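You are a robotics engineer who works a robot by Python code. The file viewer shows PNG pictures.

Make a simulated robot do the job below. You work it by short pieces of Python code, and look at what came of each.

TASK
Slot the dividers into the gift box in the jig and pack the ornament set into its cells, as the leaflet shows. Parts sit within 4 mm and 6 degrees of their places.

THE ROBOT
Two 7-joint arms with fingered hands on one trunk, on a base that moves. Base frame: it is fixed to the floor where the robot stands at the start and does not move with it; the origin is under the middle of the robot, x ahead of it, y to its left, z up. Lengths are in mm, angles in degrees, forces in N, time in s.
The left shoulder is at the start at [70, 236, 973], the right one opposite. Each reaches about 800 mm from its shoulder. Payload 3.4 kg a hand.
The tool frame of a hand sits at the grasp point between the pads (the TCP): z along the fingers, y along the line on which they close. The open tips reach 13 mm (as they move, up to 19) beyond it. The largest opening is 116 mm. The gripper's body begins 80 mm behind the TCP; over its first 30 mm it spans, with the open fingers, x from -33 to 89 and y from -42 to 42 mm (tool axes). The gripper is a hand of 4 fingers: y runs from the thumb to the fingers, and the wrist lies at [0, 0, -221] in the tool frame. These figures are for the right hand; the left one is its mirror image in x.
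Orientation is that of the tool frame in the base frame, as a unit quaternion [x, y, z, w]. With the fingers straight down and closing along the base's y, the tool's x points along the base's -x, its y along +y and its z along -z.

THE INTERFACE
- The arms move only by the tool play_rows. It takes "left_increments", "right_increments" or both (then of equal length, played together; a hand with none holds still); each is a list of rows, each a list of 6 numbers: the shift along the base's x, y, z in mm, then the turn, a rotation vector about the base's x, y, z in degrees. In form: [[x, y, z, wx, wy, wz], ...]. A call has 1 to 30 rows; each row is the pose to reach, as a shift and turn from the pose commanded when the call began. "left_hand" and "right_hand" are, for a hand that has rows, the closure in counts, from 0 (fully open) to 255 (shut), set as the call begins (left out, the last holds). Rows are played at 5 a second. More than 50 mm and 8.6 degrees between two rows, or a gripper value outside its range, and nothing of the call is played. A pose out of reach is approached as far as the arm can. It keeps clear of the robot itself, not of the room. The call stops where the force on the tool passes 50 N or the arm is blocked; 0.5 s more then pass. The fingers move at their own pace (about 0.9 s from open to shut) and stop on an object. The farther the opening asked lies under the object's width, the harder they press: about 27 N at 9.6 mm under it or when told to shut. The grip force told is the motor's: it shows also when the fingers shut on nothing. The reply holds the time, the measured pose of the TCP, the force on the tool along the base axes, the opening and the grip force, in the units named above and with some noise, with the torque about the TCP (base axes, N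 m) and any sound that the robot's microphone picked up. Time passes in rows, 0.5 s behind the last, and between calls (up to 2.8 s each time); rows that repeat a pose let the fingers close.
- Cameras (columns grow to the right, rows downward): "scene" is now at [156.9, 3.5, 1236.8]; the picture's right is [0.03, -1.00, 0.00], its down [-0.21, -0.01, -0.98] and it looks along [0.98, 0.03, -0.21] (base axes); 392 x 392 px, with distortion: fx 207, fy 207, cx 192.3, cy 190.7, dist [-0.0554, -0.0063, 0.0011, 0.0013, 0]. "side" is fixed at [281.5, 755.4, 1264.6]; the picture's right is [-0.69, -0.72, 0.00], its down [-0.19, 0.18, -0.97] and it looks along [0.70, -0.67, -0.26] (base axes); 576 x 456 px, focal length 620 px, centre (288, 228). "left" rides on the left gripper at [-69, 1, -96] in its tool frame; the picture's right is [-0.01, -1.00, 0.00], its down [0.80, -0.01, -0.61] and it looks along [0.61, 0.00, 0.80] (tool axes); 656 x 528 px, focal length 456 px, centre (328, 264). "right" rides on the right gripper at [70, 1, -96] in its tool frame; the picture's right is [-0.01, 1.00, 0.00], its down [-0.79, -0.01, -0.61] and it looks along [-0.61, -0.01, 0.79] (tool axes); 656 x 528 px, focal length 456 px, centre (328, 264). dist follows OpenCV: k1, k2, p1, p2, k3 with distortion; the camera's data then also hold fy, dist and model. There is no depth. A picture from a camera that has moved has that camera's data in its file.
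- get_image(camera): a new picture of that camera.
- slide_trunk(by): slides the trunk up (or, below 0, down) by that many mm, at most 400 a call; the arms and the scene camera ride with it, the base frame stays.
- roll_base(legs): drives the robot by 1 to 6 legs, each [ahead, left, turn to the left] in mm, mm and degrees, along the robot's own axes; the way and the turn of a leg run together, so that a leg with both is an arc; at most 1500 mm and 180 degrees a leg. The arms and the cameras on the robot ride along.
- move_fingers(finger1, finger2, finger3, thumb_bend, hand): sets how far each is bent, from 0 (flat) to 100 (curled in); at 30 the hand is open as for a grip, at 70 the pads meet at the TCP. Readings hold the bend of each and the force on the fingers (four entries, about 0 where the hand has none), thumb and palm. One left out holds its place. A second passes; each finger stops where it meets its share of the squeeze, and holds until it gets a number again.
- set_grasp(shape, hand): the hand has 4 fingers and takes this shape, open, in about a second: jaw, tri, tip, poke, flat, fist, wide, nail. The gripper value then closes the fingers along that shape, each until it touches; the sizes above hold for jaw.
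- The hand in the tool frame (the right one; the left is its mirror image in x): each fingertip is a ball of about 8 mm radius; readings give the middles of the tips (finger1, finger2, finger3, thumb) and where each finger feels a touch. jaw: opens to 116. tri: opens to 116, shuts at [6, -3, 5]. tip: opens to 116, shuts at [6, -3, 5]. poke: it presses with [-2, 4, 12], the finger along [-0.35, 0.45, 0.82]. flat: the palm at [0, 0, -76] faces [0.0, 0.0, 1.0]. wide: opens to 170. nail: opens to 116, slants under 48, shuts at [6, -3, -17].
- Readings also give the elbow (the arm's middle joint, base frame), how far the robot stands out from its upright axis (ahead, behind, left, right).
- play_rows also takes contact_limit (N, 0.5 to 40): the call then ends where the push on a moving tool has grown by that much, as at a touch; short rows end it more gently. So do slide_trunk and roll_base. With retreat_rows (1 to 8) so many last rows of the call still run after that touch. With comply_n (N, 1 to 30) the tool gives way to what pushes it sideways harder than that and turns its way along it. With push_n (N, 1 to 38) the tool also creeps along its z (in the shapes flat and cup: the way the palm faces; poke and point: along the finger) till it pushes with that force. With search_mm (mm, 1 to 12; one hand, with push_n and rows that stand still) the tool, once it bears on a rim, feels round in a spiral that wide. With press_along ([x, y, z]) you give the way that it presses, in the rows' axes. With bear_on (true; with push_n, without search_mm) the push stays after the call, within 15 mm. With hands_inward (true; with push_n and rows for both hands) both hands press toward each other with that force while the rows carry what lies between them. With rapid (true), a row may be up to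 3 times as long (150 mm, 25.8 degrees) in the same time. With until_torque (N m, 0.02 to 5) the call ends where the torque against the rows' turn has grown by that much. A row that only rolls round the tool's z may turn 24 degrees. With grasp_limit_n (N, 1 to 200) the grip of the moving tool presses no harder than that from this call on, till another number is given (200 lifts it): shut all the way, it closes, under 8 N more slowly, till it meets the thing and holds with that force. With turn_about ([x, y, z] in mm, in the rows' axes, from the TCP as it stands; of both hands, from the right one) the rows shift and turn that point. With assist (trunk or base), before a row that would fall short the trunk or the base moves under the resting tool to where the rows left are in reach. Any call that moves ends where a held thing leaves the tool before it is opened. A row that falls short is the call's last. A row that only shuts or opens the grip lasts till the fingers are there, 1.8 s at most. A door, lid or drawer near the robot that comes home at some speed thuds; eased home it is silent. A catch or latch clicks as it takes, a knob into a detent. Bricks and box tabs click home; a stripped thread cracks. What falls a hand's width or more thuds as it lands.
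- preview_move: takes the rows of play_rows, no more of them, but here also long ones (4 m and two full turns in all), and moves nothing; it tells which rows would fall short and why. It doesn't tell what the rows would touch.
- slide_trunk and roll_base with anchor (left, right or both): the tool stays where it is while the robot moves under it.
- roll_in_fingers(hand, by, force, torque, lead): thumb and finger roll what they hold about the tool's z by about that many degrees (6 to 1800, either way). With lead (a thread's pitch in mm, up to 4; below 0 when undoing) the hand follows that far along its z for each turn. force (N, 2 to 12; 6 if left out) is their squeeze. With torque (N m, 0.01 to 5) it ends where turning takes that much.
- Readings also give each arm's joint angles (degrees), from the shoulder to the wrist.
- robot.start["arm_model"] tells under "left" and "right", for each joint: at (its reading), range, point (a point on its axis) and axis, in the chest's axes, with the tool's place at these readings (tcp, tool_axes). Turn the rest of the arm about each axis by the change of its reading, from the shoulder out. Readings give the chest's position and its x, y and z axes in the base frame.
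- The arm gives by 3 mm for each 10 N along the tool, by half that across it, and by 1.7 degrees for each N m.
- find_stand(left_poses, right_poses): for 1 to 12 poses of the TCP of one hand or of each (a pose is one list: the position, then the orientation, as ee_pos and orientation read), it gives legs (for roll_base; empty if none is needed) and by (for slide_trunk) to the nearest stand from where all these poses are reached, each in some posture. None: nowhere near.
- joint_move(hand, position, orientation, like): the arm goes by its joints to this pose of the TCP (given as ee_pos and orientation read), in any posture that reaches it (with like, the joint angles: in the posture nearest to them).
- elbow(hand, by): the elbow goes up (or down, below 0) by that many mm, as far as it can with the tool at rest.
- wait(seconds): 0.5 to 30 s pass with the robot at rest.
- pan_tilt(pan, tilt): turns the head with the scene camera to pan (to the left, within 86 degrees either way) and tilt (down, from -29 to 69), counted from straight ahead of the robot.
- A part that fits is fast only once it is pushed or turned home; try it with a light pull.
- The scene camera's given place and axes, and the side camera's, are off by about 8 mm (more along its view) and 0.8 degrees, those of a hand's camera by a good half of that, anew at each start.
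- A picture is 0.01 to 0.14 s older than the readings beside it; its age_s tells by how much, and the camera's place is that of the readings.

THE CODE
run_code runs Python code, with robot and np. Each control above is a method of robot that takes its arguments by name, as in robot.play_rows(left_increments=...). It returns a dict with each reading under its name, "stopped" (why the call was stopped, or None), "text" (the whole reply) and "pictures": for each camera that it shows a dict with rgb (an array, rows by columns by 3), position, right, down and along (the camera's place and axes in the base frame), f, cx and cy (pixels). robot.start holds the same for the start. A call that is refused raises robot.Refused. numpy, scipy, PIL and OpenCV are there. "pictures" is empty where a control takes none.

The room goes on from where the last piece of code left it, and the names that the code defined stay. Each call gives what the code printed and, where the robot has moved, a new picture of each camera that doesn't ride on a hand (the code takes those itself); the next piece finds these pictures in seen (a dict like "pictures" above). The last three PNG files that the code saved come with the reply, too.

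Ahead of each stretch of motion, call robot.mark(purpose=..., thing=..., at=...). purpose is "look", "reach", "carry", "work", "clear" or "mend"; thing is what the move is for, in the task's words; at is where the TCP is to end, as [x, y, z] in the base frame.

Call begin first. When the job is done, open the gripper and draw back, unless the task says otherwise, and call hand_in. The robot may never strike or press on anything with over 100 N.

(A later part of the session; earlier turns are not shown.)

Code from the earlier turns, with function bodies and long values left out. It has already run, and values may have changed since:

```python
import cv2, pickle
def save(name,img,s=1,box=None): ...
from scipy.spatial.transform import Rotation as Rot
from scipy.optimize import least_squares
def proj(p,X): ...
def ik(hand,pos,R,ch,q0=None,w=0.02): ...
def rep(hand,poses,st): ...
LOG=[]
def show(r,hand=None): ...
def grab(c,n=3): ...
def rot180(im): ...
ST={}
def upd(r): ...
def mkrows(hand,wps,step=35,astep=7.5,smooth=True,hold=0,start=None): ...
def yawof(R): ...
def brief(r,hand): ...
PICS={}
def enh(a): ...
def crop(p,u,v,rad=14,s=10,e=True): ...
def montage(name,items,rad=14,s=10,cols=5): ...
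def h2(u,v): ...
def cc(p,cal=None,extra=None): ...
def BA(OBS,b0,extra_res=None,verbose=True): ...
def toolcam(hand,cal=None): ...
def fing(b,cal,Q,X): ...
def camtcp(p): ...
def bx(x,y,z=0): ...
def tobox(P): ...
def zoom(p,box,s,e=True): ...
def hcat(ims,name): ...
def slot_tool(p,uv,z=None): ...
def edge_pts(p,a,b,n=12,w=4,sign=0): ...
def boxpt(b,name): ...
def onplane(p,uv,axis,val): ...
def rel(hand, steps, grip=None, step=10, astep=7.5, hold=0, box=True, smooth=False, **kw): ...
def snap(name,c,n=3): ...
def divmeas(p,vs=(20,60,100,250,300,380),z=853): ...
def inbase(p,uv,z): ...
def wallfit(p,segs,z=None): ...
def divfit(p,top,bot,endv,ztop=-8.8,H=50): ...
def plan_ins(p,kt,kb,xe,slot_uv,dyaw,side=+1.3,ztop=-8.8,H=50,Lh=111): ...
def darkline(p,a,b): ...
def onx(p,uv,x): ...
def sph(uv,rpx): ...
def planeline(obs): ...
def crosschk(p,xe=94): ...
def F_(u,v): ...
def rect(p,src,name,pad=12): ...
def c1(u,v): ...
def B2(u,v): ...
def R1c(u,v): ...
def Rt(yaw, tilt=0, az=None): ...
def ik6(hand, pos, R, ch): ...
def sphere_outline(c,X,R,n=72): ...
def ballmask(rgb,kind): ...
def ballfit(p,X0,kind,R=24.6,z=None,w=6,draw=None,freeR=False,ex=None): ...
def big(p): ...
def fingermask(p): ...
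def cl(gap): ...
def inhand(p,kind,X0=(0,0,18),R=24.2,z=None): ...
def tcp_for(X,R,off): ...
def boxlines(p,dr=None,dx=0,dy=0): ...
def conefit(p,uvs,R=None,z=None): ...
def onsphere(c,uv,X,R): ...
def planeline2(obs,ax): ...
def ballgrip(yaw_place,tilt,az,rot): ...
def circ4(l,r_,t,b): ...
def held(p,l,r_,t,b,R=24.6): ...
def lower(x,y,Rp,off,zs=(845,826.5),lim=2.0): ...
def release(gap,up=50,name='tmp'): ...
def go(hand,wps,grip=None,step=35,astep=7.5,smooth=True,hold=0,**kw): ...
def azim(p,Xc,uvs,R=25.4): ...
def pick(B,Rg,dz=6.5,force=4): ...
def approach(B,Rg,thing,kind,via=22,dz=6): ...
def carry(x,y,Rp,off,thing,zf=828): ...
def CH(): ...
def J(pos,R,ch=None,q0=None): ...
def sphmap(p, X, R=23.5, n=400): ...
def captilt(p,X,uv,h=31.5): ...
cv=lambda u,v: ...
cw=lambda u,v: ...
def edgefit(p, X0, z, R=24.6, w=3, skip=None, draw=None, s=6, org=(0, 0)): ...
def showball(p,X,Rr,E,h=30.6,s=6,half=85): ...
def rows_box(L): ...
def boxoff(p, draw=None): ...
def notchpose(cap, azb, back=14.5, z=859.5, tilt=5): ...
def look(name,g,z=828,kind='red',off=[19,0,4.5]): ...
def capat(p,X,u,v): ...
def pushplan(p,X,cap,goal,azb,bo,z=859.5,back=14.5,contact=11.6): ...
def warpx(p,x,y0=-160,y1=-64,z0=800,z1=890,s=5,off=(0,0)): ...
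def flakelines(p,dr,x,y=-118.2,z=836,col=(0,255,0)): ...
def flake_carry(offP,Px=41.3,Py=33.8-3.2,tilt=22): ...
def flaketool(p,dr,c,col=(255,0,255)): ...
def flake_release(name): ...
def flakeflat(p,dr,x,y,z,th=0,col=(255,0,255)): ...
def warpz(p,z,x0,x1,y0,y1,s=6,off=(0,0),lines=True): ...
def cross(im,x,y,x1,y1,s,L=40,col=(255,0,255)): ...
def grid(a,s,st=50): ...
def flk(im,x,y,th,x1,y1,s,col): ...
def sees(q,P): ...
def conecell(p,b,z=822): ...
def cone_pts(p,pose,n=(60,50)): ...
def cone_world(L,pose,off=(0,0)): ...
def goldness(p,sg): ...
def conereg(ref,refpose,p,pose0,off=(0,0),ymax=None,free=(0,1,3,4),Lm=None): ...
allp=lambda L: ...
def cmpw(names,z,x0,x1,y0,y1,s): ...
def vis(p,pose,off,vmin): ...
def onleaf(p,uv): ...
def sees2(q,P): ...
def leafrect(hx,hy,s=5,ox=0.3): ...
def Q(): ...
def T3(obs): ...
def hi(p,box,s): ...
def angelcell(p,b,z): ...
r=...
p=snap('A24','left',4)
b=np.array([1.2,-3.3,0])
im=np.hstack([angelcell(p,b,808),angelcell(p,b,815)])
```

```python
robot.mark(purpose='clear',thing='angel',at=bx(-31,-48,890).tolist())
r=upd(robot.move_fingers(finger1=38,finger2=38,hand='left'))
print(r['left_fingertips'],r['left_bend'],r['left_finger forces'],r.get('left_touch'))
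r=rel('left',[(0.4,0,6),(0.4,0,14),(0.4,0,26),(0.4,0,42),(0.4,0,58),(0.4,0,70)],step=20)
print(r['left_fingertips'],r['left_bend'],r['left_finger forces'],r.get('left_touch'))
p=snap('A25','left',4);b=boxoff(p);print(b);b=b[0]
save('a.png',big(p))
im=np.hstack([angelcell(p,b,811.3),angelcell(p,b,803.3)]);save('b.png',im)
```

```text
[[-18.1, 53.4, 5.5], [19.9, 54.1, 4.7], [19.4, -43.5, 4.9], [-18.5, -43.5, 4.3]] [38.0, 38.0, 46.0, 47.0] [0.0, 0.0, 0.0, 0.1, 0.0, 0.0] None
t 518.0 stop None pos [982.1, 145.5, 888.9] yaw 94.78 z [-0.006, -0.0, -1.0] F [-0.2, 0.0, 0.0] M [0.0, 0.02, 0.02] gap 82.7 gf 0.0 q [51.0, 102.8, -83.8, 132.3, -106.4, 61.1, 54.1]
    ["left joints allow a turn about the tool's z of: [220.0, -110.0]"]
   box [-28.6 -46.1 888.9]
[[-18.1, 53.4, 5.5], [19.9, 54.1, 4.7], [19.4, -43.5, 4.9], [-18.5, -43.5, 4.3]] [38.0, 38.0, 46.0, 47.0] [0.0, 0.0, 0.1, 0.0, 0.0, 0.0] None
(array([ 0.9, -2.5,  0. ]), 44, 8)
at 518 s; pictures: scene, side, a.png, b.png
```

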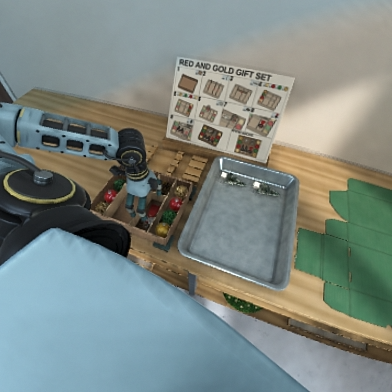

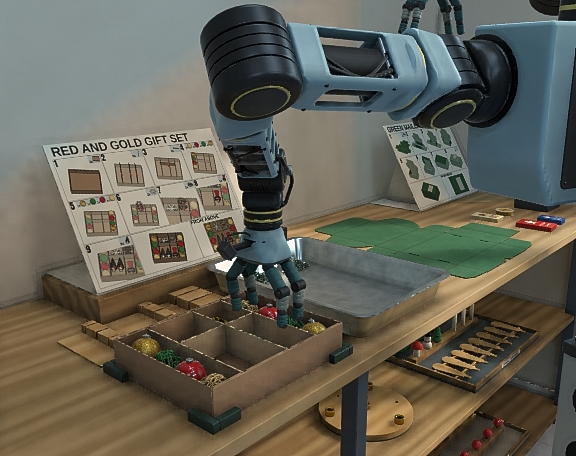

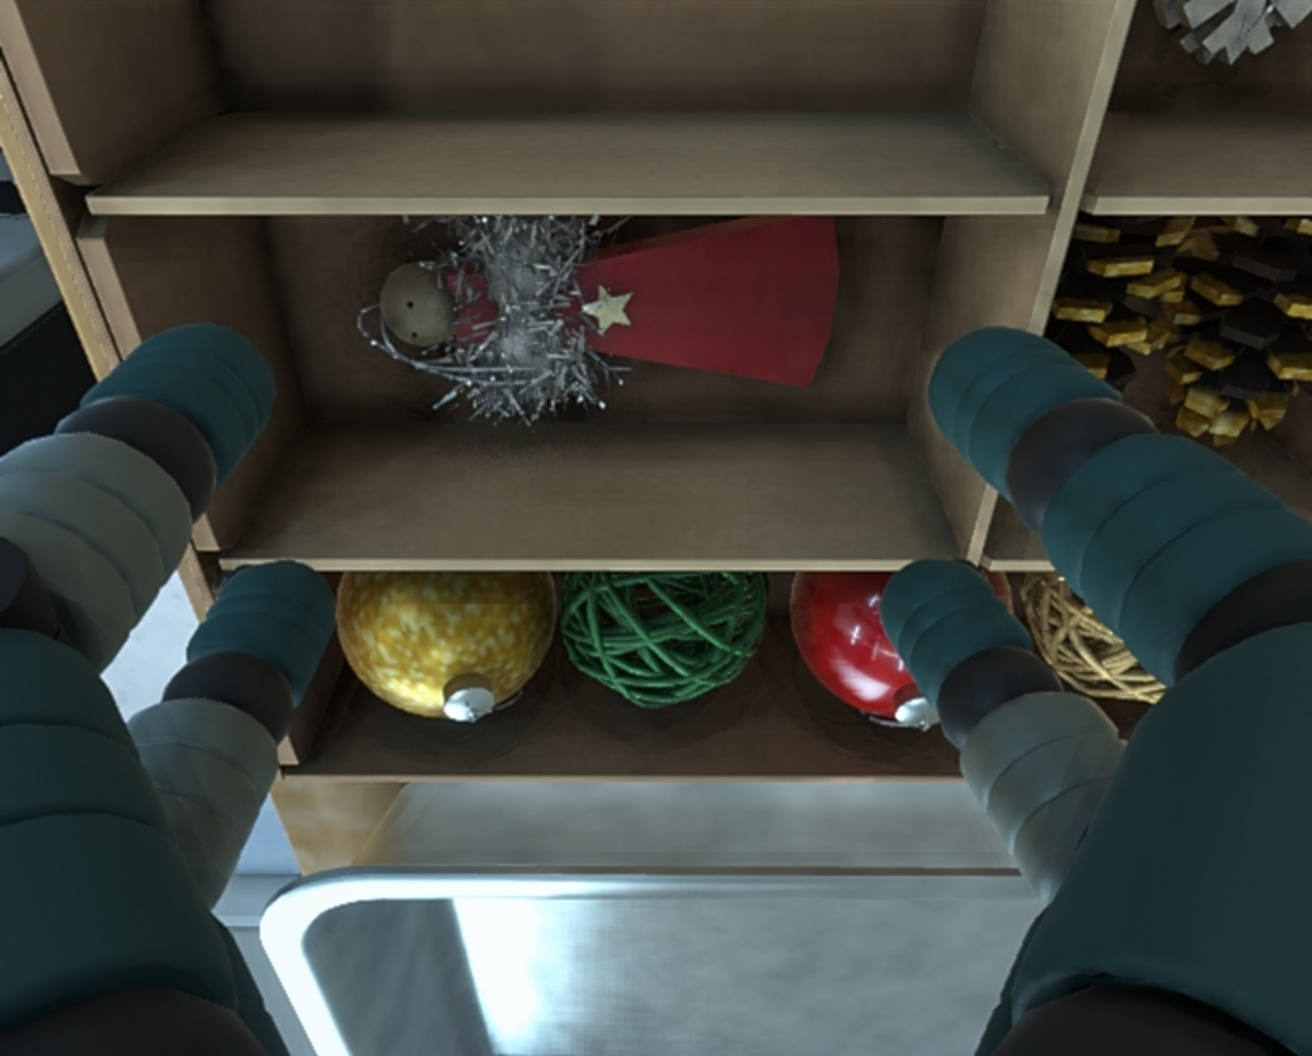

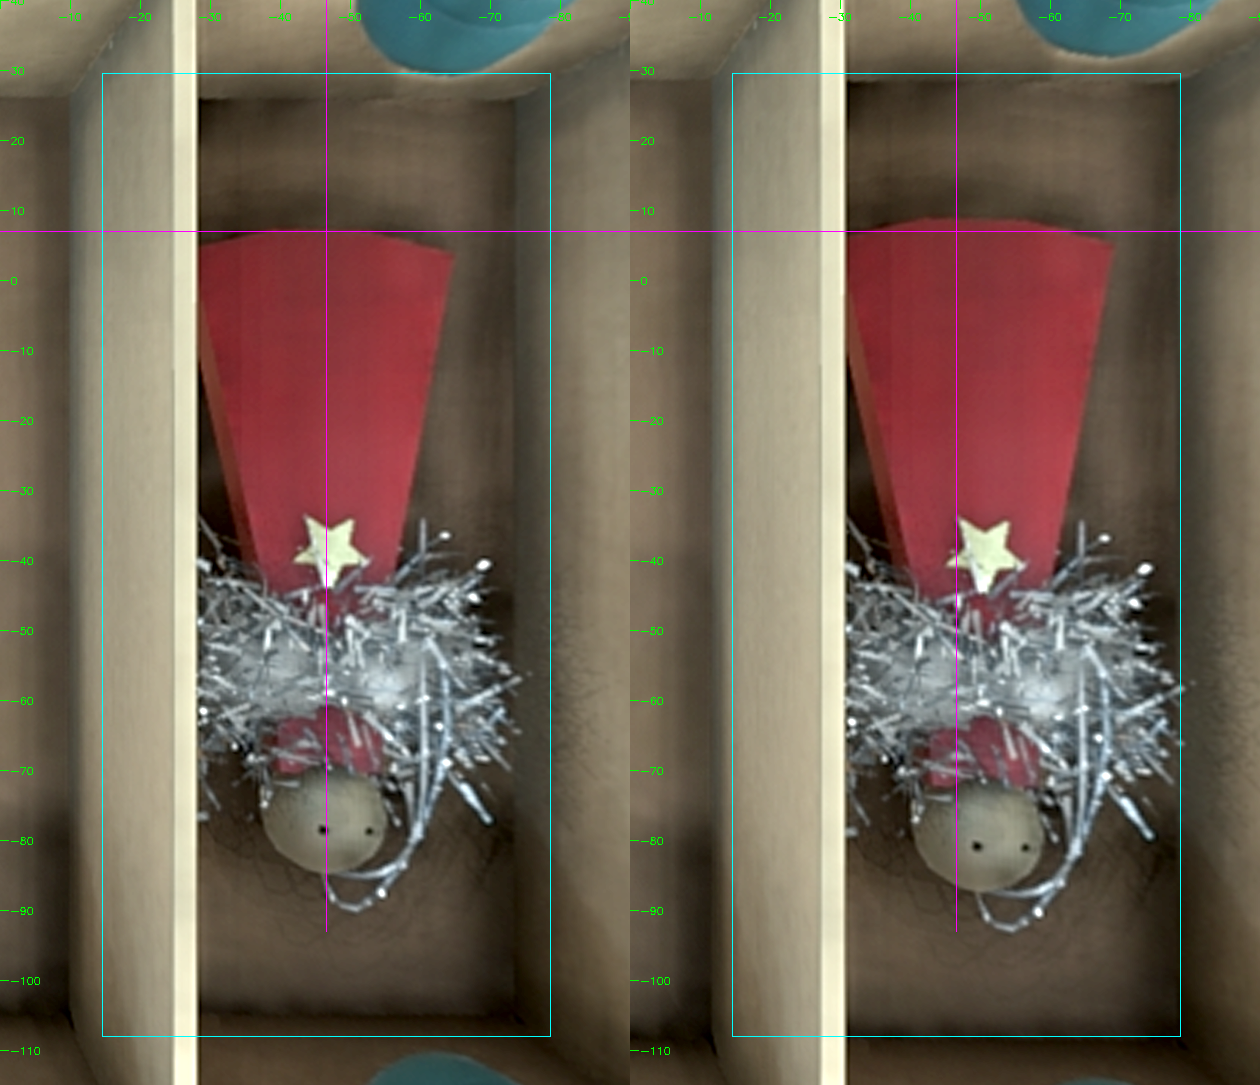

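```python
print(list(PICS.keys()))
p=PICS['LF'];print(p['rgb'].shape,p['cam'])
save('a.png',p['rgb'],2)
```

```text
['L1', 'R1', 'S0', 'C0', 'C1', 'L2', 'L3', 'L4', 'S4', 'L5', 'L6', 'S6', 'L7', 'S7', 'L8', 'S8', 'L9', 'L10', 'S10', 'L11', 'L12', 'S12', 'L13', 'S13', 'L14', 'S14', 'L15', 'L16', 'L17', 'S17', 'L18', 'S18', 'L19', 'S19', 'L20', 'S20', 'L21', 'L22', 'L23', 'S23', 'L24', 'S24', 'L25', 'S25', 'L26', 'S26', 'L27', 'S27', 'L28', 'S28', 'L29', 'S29', 'R1b', 'R0', 'S30', 'L30', 'L31', 'C31', 'L32', 'L33', 'S33', 'L34', 'L35', 'S35', 'L36', 'L37', 'L38', 'S38', 'L39', 'S39', 'L40', 'S40', 'L41', 'S41', 'L42', 'L43', 'L44', 'L45', 'L46', 'tmp', 'L47', 'L48', 'L49', 'L50', 'L51', 'L52', 'L53', 'S53', 'app', 'L55', 'hov', 'L57', 'L58', 'L60', 'L62', 'L63', 'L64', 'L65', 'L66', 'L67', 'L68', 'L69', 'L70', 'L71', 'L72', 'L73', 'L74', 'L75', 'L76', 'L77', 'L78', 'L79', 'L80', 'L81', 'L82', 'L83', 'L84', 'L85', 'ratapp', 'L86', 'flk1', 'L87', 'L88', 'L89', 'S89', 'C89', 'L90', 'S90', 'S91', 'C91', 'L92', 'L93', 'L94', 'L95', 'L96', 'L97', 'L98', 'L99', 'L100', 'L101', 'L102', 'L103', 'L104', 'L105', 'L106', 'L107', 'L108', 'L109', 'L110', 'L111', 'S111', 'L112', 'L113', 'L114', 'L115', 'L116', 'L117', 'L118', 'L119', 'L120', 'L121', 'L122', 'L123', 'L124', 'L125', 'L126', 'L127', 'L128', 'L129', 'L130', 'S131', 'R2', 'F1', 'F2', 'F3', 'F4', 'F5', 'S', 'F6', 'F7', 'F8', 'F9', 'F10', 'S132', 'SD132', 'F11', 'F12', 'F13', 'F14', 'F15', 'F16', 'F17', 'F18', 'F19', 'F20', 'F21', 'SD133', 'F22', 'SD134', 'F23', 'SD135', 'F24', 'SD136', 'F25', 'F26', 'F27', 'F28', 'F29', 'F30', 'F31', 'F32', 'F33', 'F34', 'F35', 'F36', 'F37', 'F38', 'F39', 'R3', 'K1', 'K2', 'K3', 'K4', 'K5', 'K6', 'K7', 'K8', 'K9', 'K10', 'LF', 'K11', 'K12', 'K13', 'K14', 'K15', 'K16', 'K17', 'A1', 'A2', 'A3',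 'A4', 'A5', 'A6', 'A7', 'A8', 'A9', 'A10', 'A11', 'A12', 'A13', 'A14', 'A15', 'S15', 'A16', 'A17', 'A18', 'A19', 'A20', 'A21', 'A22', 'A23', 'A24', 'A25']
(528, 656, 3) left
at 518 s; pictures: a.png
```

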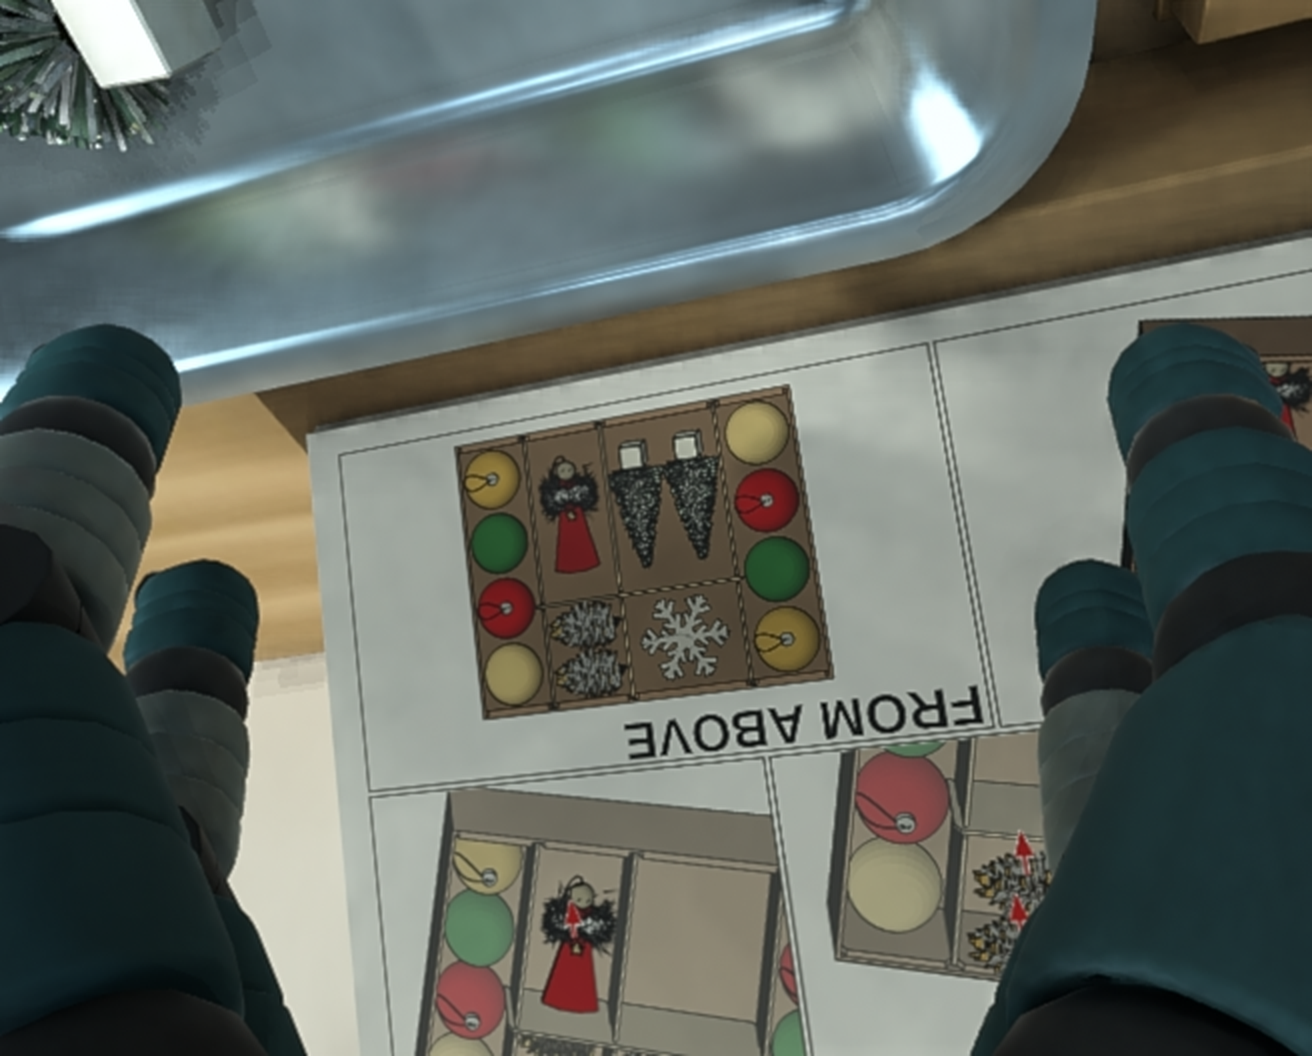

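```python
out=[]
for k,p in PICS.items():
    if p.get('cam') not in ('left','right'):continue
    c=cc(p)
    for ti,X in enumerate([bx(207,-270,820),bx(207,-395,820)]):
        d=(X-c['position'])@c['along']
        if d<30:continue
        uv=proj(c,X[None])[0]
        if 20<uv[0]<636 and 20<uv[1]<508: out.append((round(np.linalg.norm(X-c['position'])),k,ti,uv.round().tolist(),tobox(c['position']).round().tolist()))
for o in sorted(out)[:40]:print(o)
```

```text
(147, 'K12', 0, [551.0, 276.0], [142.0, -188.0, 923.0])
(147, 'K13', 0, [550.0, 270.0], [142.0, -189.0, 924.0])
(164, 'A8', 1, [586.0, 355.0], [132.0, -285.0, 915.0])
(164, 'A9', 1, [594.0, 357.0], [130.0, -285.0, 914.0])
(168, 'A3', 1, [281.0, 423.0], [68.0, -379.0, 913.0])
(168, 'A4', 1, [278.0, 420.0], [68.0, -378.0, 914.0])
(169, 'A2', 1, [281.0, 417.0], [68.0, -379.0, 915.0])
(173, 'A10', 1, [578.0, 322.0], [129.0, -286.0, 928.0])
(176, 'A5', 1, [280.0, 390.0], [69.0, -378.0, 927.0])
(188, 'A6', 1, [284.0, 411.0], [54.0, -378.0, 928.0])
(188, 'A7', 1, [529.0, 283.0], [132.0, -285.0, 952.0])
(188, 'K11', 0, [496.0, 197.0], [142.0, -185.0, 975.0])
(205, 'A5', 0, [617.0, 390.0], [69.0, -378.0, 927.0])
(208, 'A1', 1, [290.0, 312.0], [65.0, -378.0, 972.0])
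(216, 'A6', 0, [603.0, 411.0], [54.0, -378.0, 928.0])
(234, 'A1', 0, [566.0, 312.0], [65.0, -378.0, 972.0])
(234, 'L86', 1, [437.0, 472.0], [1.0, -413.0, 930.0])
(240, 'K12', 1, [469.0, 490.0], [142.0, -188.0, 923.0])
(240, 'K13', 1, [469.0, 486.0], [142.0, -189.0, 924.0])
(262, 'app', 1, [421.0, 381.0], [2.0, -414.0, 981.0])
(262, 'ratapp', 1, [421.0, 381.0], [2.0, -414.0, 981.0])
(264, 'F10', 0, [321.0, 441.0], [210.0, -45.0, 959.0])
(264, 'F9', 0, [321.0, 441.0], [210.0, -45.0, 959.0])
(266, 'F34', 0, [250.0, 441.0], [249.0, -47.0, 959.0])
(266, 'F35', 0, [250.0, 441.0], [249.0, -47.0, 959.0])
(269, 'F2', 0, [395.0, 439.0], [171.0, -44.0, 962.0])
(269, 'F3', 0, [395.0, 440.0], [171.0, -44.0, 962.0])
(269, 'K11', 1, [445.0, 398.0], [142.0, -185.0, 975.0])
(269, 'K3', 1, [618.0, 496.0], [74.0, -185.0, 923.0])
(271, 'K2', 1, [608.0, 497.0], [77.0, -181.0, 924.0])
(278, 'F1', 0, [386.0, 396.0], [172.0, -49.0, 985.0])
(279, 'F8', 0, [325.0, 401.0], [210.0, -45.0, 986.0])
(282, 'F33', 0, [255.0, 407.0], [250.0, -44.0, 982.0])
(292, 'K1', 1, [570.0, 396.0], [74.0, -187.0, 976.0])
(293, 'L87', 0, [22.0, 401.0], [8.0, -111.0, 965.0])
(303, 'flk1', 0, [37.0, 366.0], [11.0, -109.0, 986.0])
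(303, 'hov', 0, [37.0, 366.0], [11.0, -109.0, 986.0])
(324, 'L107', 0, [48.0, 457.0], [-37.0, -110.0, 960.0])
(329, 'L84', 0, [71.0, 503.0], [-38.0, -115.0, 976.0])
(329, 'L85', 0, [71.0, 503.0], [-38.0, -115.0, 976.0])
at 518 s; pictures: none, as the robot has not moved
```

```python
save('a.png',enh(big(PICS['A1'])))
save('b.png',enh(big(PICS['K11'])))
p=PICS['LF'];im=zoom(p,(285,200,380,305),11);im=im.rotate(180);im.save('c.png')
```

```text
at 518 s; pictures: a.png, b.png, c.png
```

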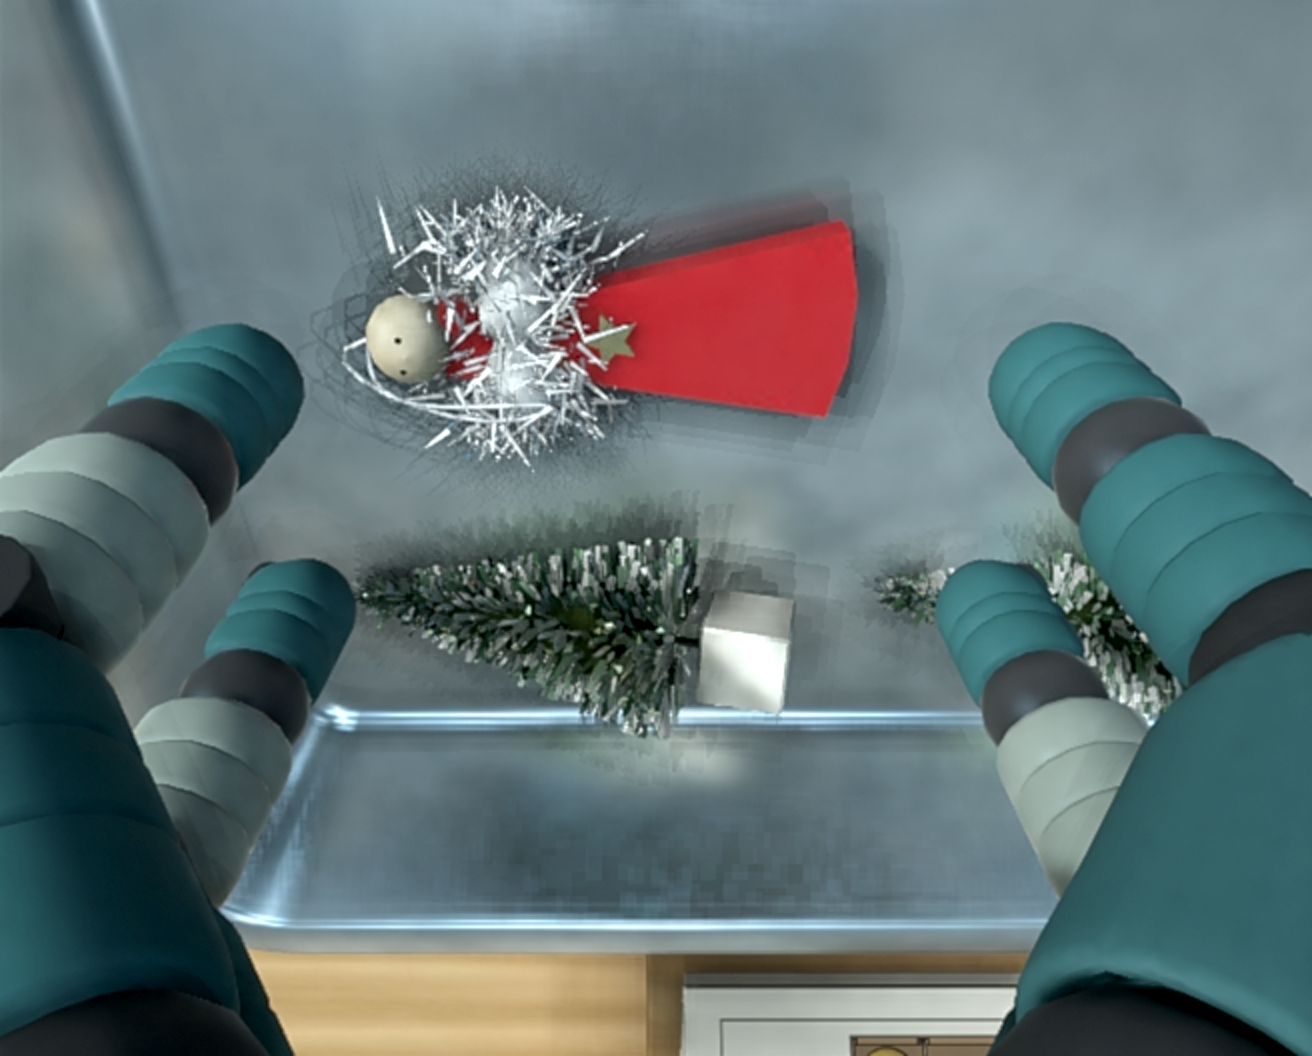

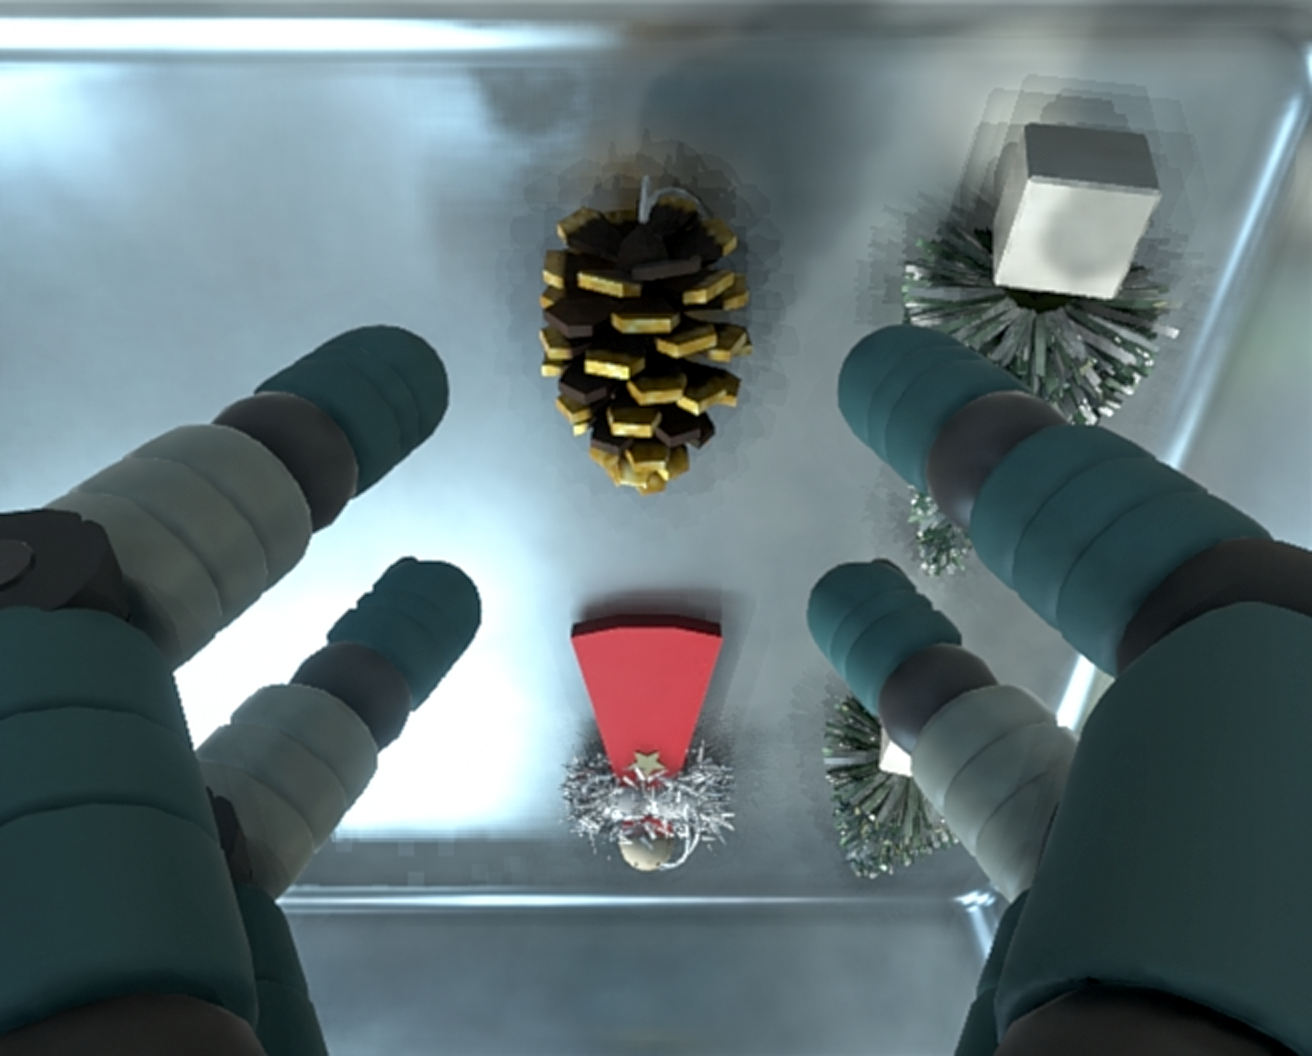

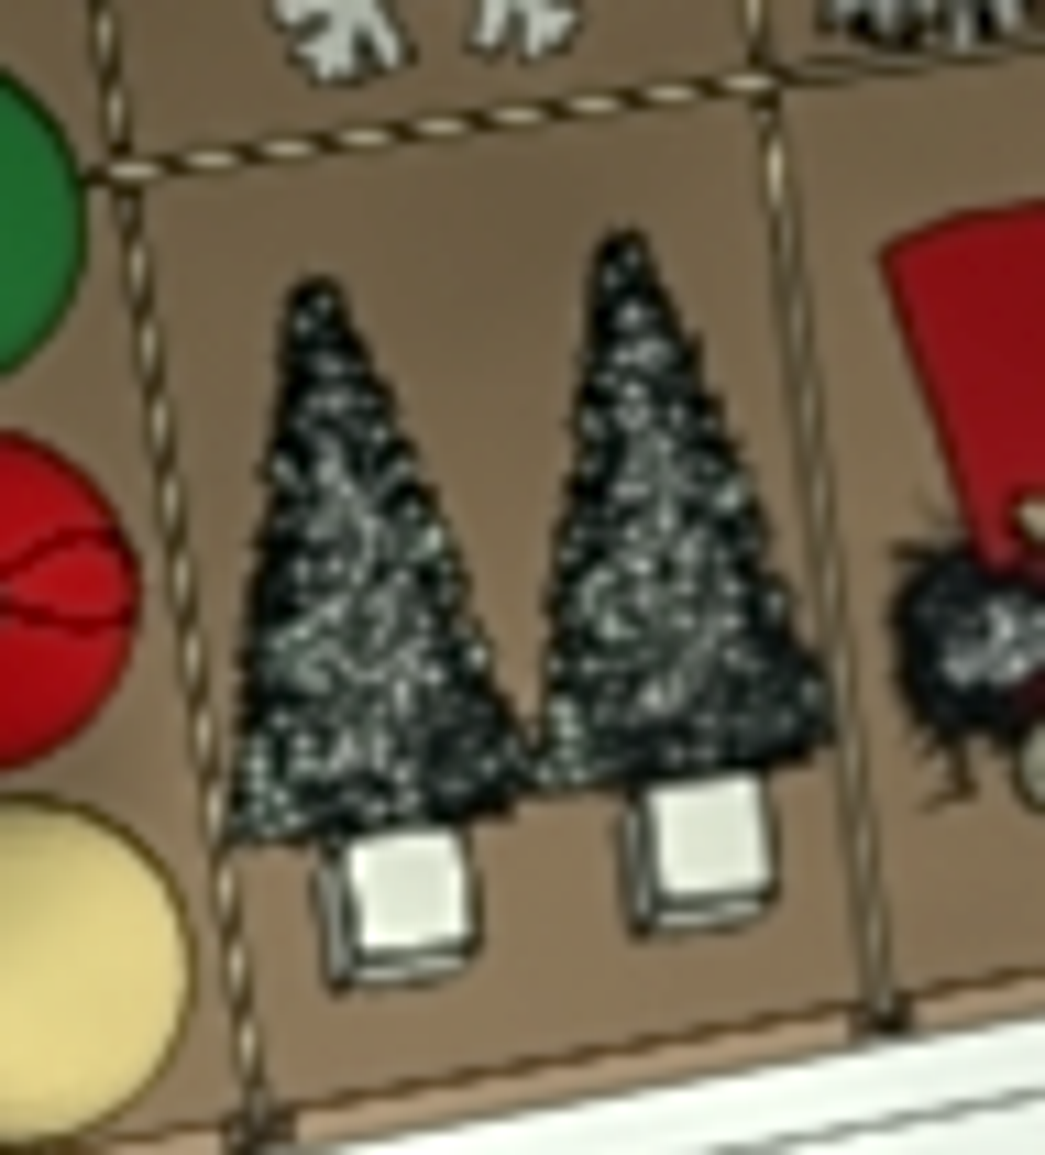

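```python
from collections import Counter
print(Counter((l.get('left_shape'),l.get('right_shape')) for l in LOG))
seen_=set()
for l in LOG:
    s=l.get('left_shape')
    if s not in('jaw','fingers',None):
        key=(s,round(l['left_finger_gap']/10))
        if key not in seen_:
            seen_.add(key);print(l['clock'],s,l['left_finger_gap'],l['left_bend'],l['left_fingertips'])
seen_=set()
for l in LOG:
    if l.get('left_shape')=='fingers':
        for bnd,t in zip(l['left_bend'],l['left_fingertips']):
            if int(bnd//4) not in seen_: seen_.add(int(bnd//4));print(bnd,t)
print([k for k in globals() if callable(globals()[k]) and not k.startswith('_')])
```

```text
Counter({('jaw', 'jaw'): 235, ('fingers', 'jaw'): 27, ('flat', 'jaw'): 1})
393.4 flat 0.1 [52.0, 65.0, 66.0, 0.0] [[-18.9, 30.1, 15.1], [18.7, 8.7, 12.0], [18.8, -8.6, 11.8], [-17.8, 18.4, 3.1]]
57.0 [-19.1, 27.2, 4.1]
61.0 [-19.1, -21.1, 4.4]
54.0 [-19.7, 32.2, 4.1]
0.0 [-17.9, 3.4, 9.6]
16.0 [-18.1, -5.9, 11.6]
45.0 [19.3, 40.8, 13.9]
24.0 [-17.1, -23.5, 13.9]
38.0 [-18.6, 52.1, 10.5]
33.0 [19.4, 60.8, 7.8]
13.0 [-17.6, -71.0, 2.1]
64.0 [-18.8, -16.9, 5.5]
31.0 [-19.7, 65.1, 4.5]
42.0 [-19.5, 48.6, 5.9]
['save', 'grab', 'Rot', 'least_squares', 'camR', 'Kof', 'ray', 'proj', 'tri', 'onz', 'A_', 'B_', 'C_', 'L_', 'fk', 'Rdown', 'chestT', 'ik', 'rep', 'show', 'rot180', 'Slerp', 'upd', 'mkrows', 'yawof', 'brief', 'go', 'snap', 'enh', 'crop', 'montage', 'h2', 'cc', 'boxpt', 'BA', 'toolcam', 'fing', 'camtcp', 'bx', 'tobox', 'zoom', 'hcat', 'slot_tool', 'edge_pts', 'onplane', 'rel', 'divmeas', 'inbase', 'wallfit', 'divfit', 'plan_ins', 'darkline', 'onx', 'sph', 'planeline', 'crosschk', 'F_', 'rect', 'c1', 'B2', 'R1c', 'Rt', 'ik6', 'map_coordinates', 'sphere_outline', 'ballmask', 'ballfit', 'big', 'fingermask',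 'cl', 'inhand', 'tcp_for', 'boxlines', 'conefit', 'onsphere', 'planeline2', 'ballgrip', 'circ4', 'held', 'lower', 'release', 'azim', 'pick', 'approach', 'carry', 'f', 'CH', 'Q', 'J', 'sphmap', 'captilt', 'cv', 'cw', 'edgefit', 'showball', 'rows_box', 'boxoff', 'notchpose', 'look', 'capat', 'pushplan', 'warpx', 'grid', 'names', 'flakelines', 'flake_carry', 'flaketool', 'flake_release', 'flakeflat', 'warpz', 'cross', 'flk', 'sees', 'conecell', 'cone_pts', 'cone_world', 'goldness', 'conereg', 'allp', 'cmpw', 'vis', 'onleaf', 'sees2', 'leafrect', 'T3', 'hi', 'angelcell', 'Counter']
at 518 s; pictures: none, as the robot has not moved
```

```python
def cropat(name,X,half=60,s=6):
    p=PICS[name];uv=proj(cc(p),np.array(X)[None])[0];u,v=int(uv[0]),int(uv[1])
    u0=int(np.clip(u-half,0,656-2*half));v0=int(np.clip(v-half,0,528-2*half))
    im=np.array(zoom(p,(u0,v0,u0+2*half,v0+2*half),s))
    for k in range(0,2*half,10):
        uu=(u0+k+9)//10*10;vv=(v0+k+9)//10*10
        a=int((uu-u0+.5)*s);cv2.line(im,(a,0),(a,6),(255,0,0),1);cv2.putText(im,str(uu),(a-12,17),0,.35,(255,0,0))
        a=int((vv-v0+.5)*s);cv2.line(im,(0,a),(6,a),(255,0,0),1);cv2.putText(im,str(vv),(8,a+4),0,.35,(255,0,0))
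    cv2.putText(im,name,(40,im.shape[0]-10),0,.7,(255,255,0),2)
    return im
X2=bx(209,-354,828);X1=bx(207,-232,828)
save('a.png',np.vstack([np.hstack([cropat(n,X2,50,5) for n in ['A1','A2','A7']]),np.hstack([cropat(n,X2,50,5) for n in ['A8','A10','ratapp']])]))
save('b.png',np.vstack([np.hstack([cropat(n,X1,60,4) for n in ['K11','K12','F10']]),np.hstack([cropat(n,X1,60,4) for n in ['F34','F2','LF']])]))
```

```text
at 518 s; pictures: a.png, b.png
```

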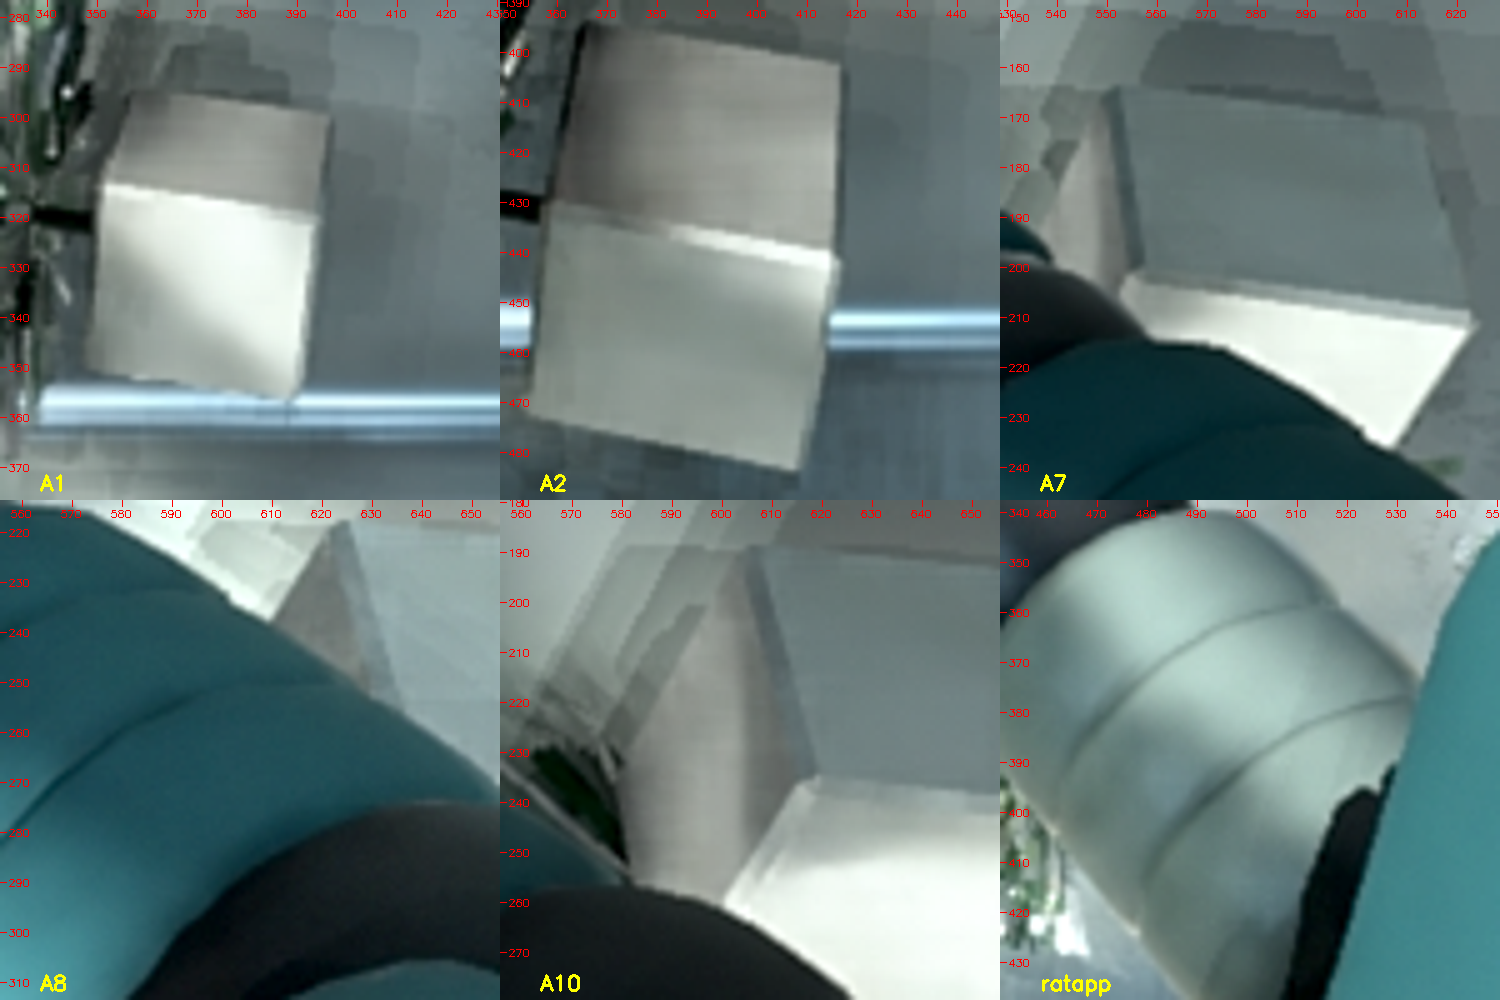

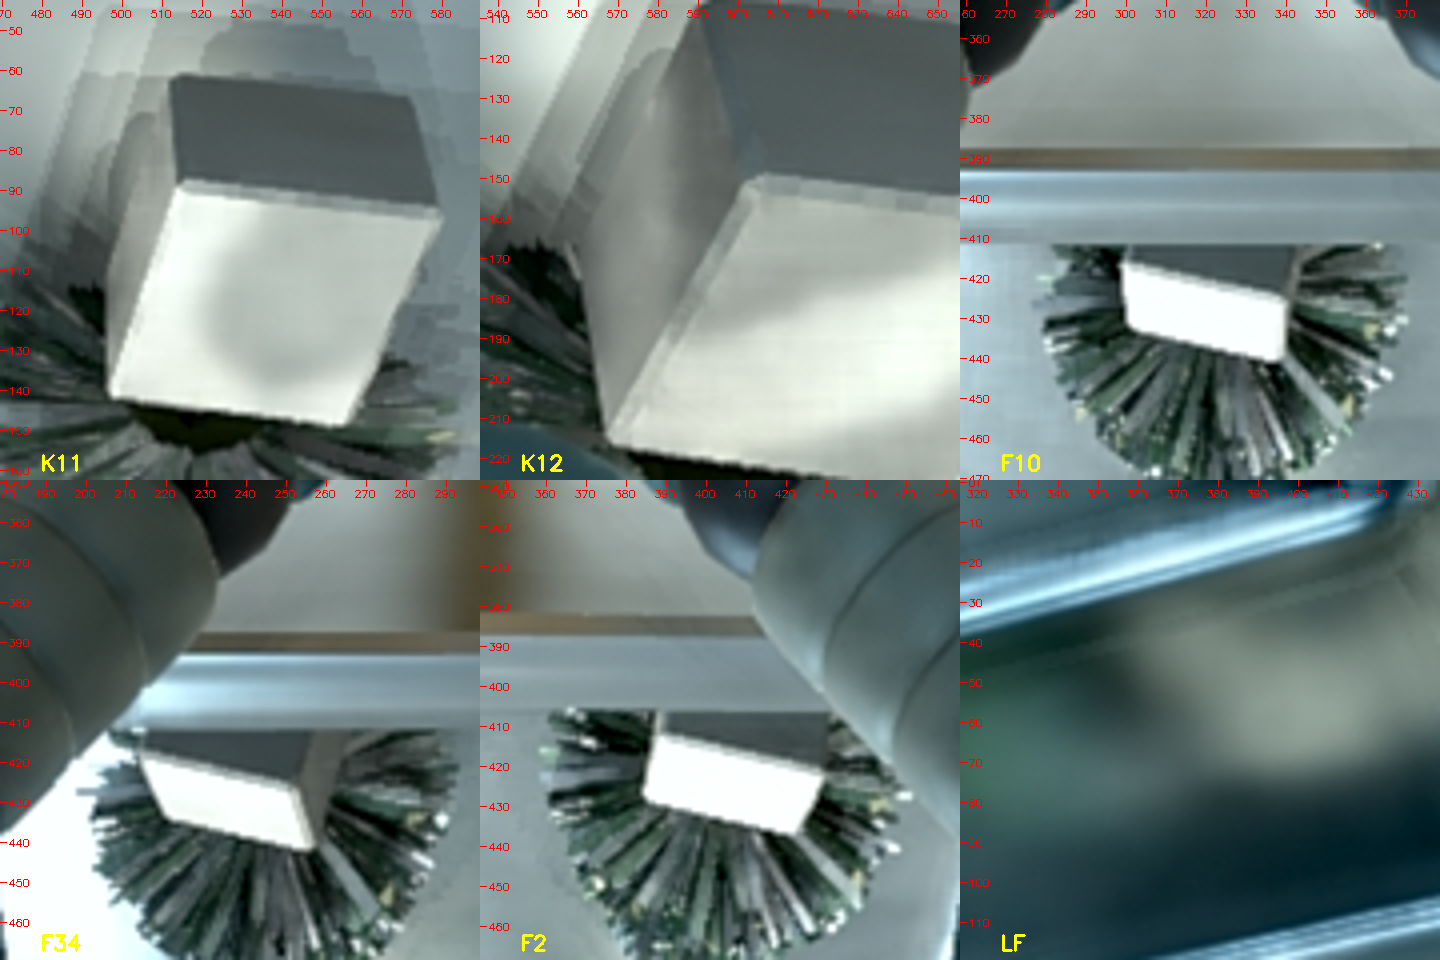

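```python
def treeR(yaw,pitch,roll):
    # columns: u (toward the tip), v (left of u), w (up); box axes; yaw 0 = tip toward +x
    return Rot.from_euler('ZYX',[yaw,pitch,roll],degrees=True)
def cubecorner(q,code):
    s=np.array([-1 if code[0]=='E' else 1, 1 if code[1]=='L' else -1, 1 if code[2]=='T' else -1])
    return q[:3]+treeR(*q[3:6]).apply(s*np.array([q[7],q[6],q[6]])/2)
def bxa(P):
    P=np.atleast_2d(P);return np.array([bx(*x) for x in P])
def cubefit(obs,q0,fix=None,offs={}):
    def res(q):
        if fix is not None:q=np.r_[q[:6],fix]
        o=[]
        for n,d in obs.items():
            c=cc(PICS[n]);of=np.r_[offs.get(n,(0,0))[:2],0]
            for code,uv in d.items(): o+=list(proj(c,bxa(cubecorner(q,code)+of))[0]-uv)
        return np.array(o)
    s=least_squares(res,q0 if fix is None else q0[:6],loss='soft_l1');return (s.x if fix is None else np.r_[s.x,fix]),np.sqrt(np.mean(s.fun**2))
# tip toward -y: left of u = +x (far)  -> 'L' = far side, 'R' = near side
o2={'A1':dict(ERB=(396.5,299.5),FRB=(356.5,295),ERT=(394.5,320),FRT=(351,313.8),ELT=(390.3,357),FLT=(347.8,350.3)),
'A2':dict(ERB=(417.3,402.3),FRB=(365.3,393.5),ERT=(416.5,441.5),FRT=(357.5,430.5),ELT=(408.5,484),FLT=(353.5,472.3)),
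'A7':dict(ERB=(550,163.5),ELB=(613.5,170.5),ERT=(555,202),ELT=(624.5,210)),'A10':dict(ERB=(604.5,188),ERT=(616.5,235.5))}
o1={'K11':dict(ERB=(512,61),ELB=(573,66.5),ERT=(514,88),ELT=(580.5,95.3),FRT=(496,141.5),FLT=(556.5,149.3)),'K12':dict(ERT=(604,149.5),FRT=(567,216)),
'F10':dict(ERT=(298.5,416),ELT=(340.3,424.8),FRT=(300.5,432.5),FLT=(339.5,441.3)),'F34':dict(ERT=(213.5,417),ELT=(253.5,425.7),FRT=(220.5,433.8),FLT=(257.5,442.5)),
'F2':dict(ERT=(387.3,412),ELT=(429.3,421.3),FRT=(384.3,428.3),FLT=(423.5,437.3))}
TQ2,e=cubefit(o2,np.array([209,-354,828,-90,12,15,19,19.]));print(TQ2.round(1),e)
TQ1,e=cubefit(o1,np.array([207,-232,828,-90,12,15,19,19.]));print(TQ1.round(1),e)
for n in o2: print(n,cubefit({n:o2[n]},TQ2,TQ2[6:])[0].round(1)) if len(o2[n])>=6 else None
print(cubefit({'K11':o1['K11']},TQ1,TQ2[6:]))
```

```text
[ 208.8 -358.3  826.5  -89.8   11.8   13.7   18.6   18.3] 1.028241253085755
[ 208.9 -232.5  827.   -90.6   10.6   12.7   18.7   18.2] 1.1014537821591812
A1 [ 210.  -357.7  825.   -90.1   11.    14.    18.6   18.3]
A2 [ 209.6 -358.5  826.1  -90.4   11.9   13.3   18.6   18.3]
(array([ 208.5, -232.4,  827.7,  -90. ,   11. ,   13.6,   18.6,   18.3]), np.float64(0.25714692174758536))
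at 518 s; pictures: none, as the robot has not moved
```

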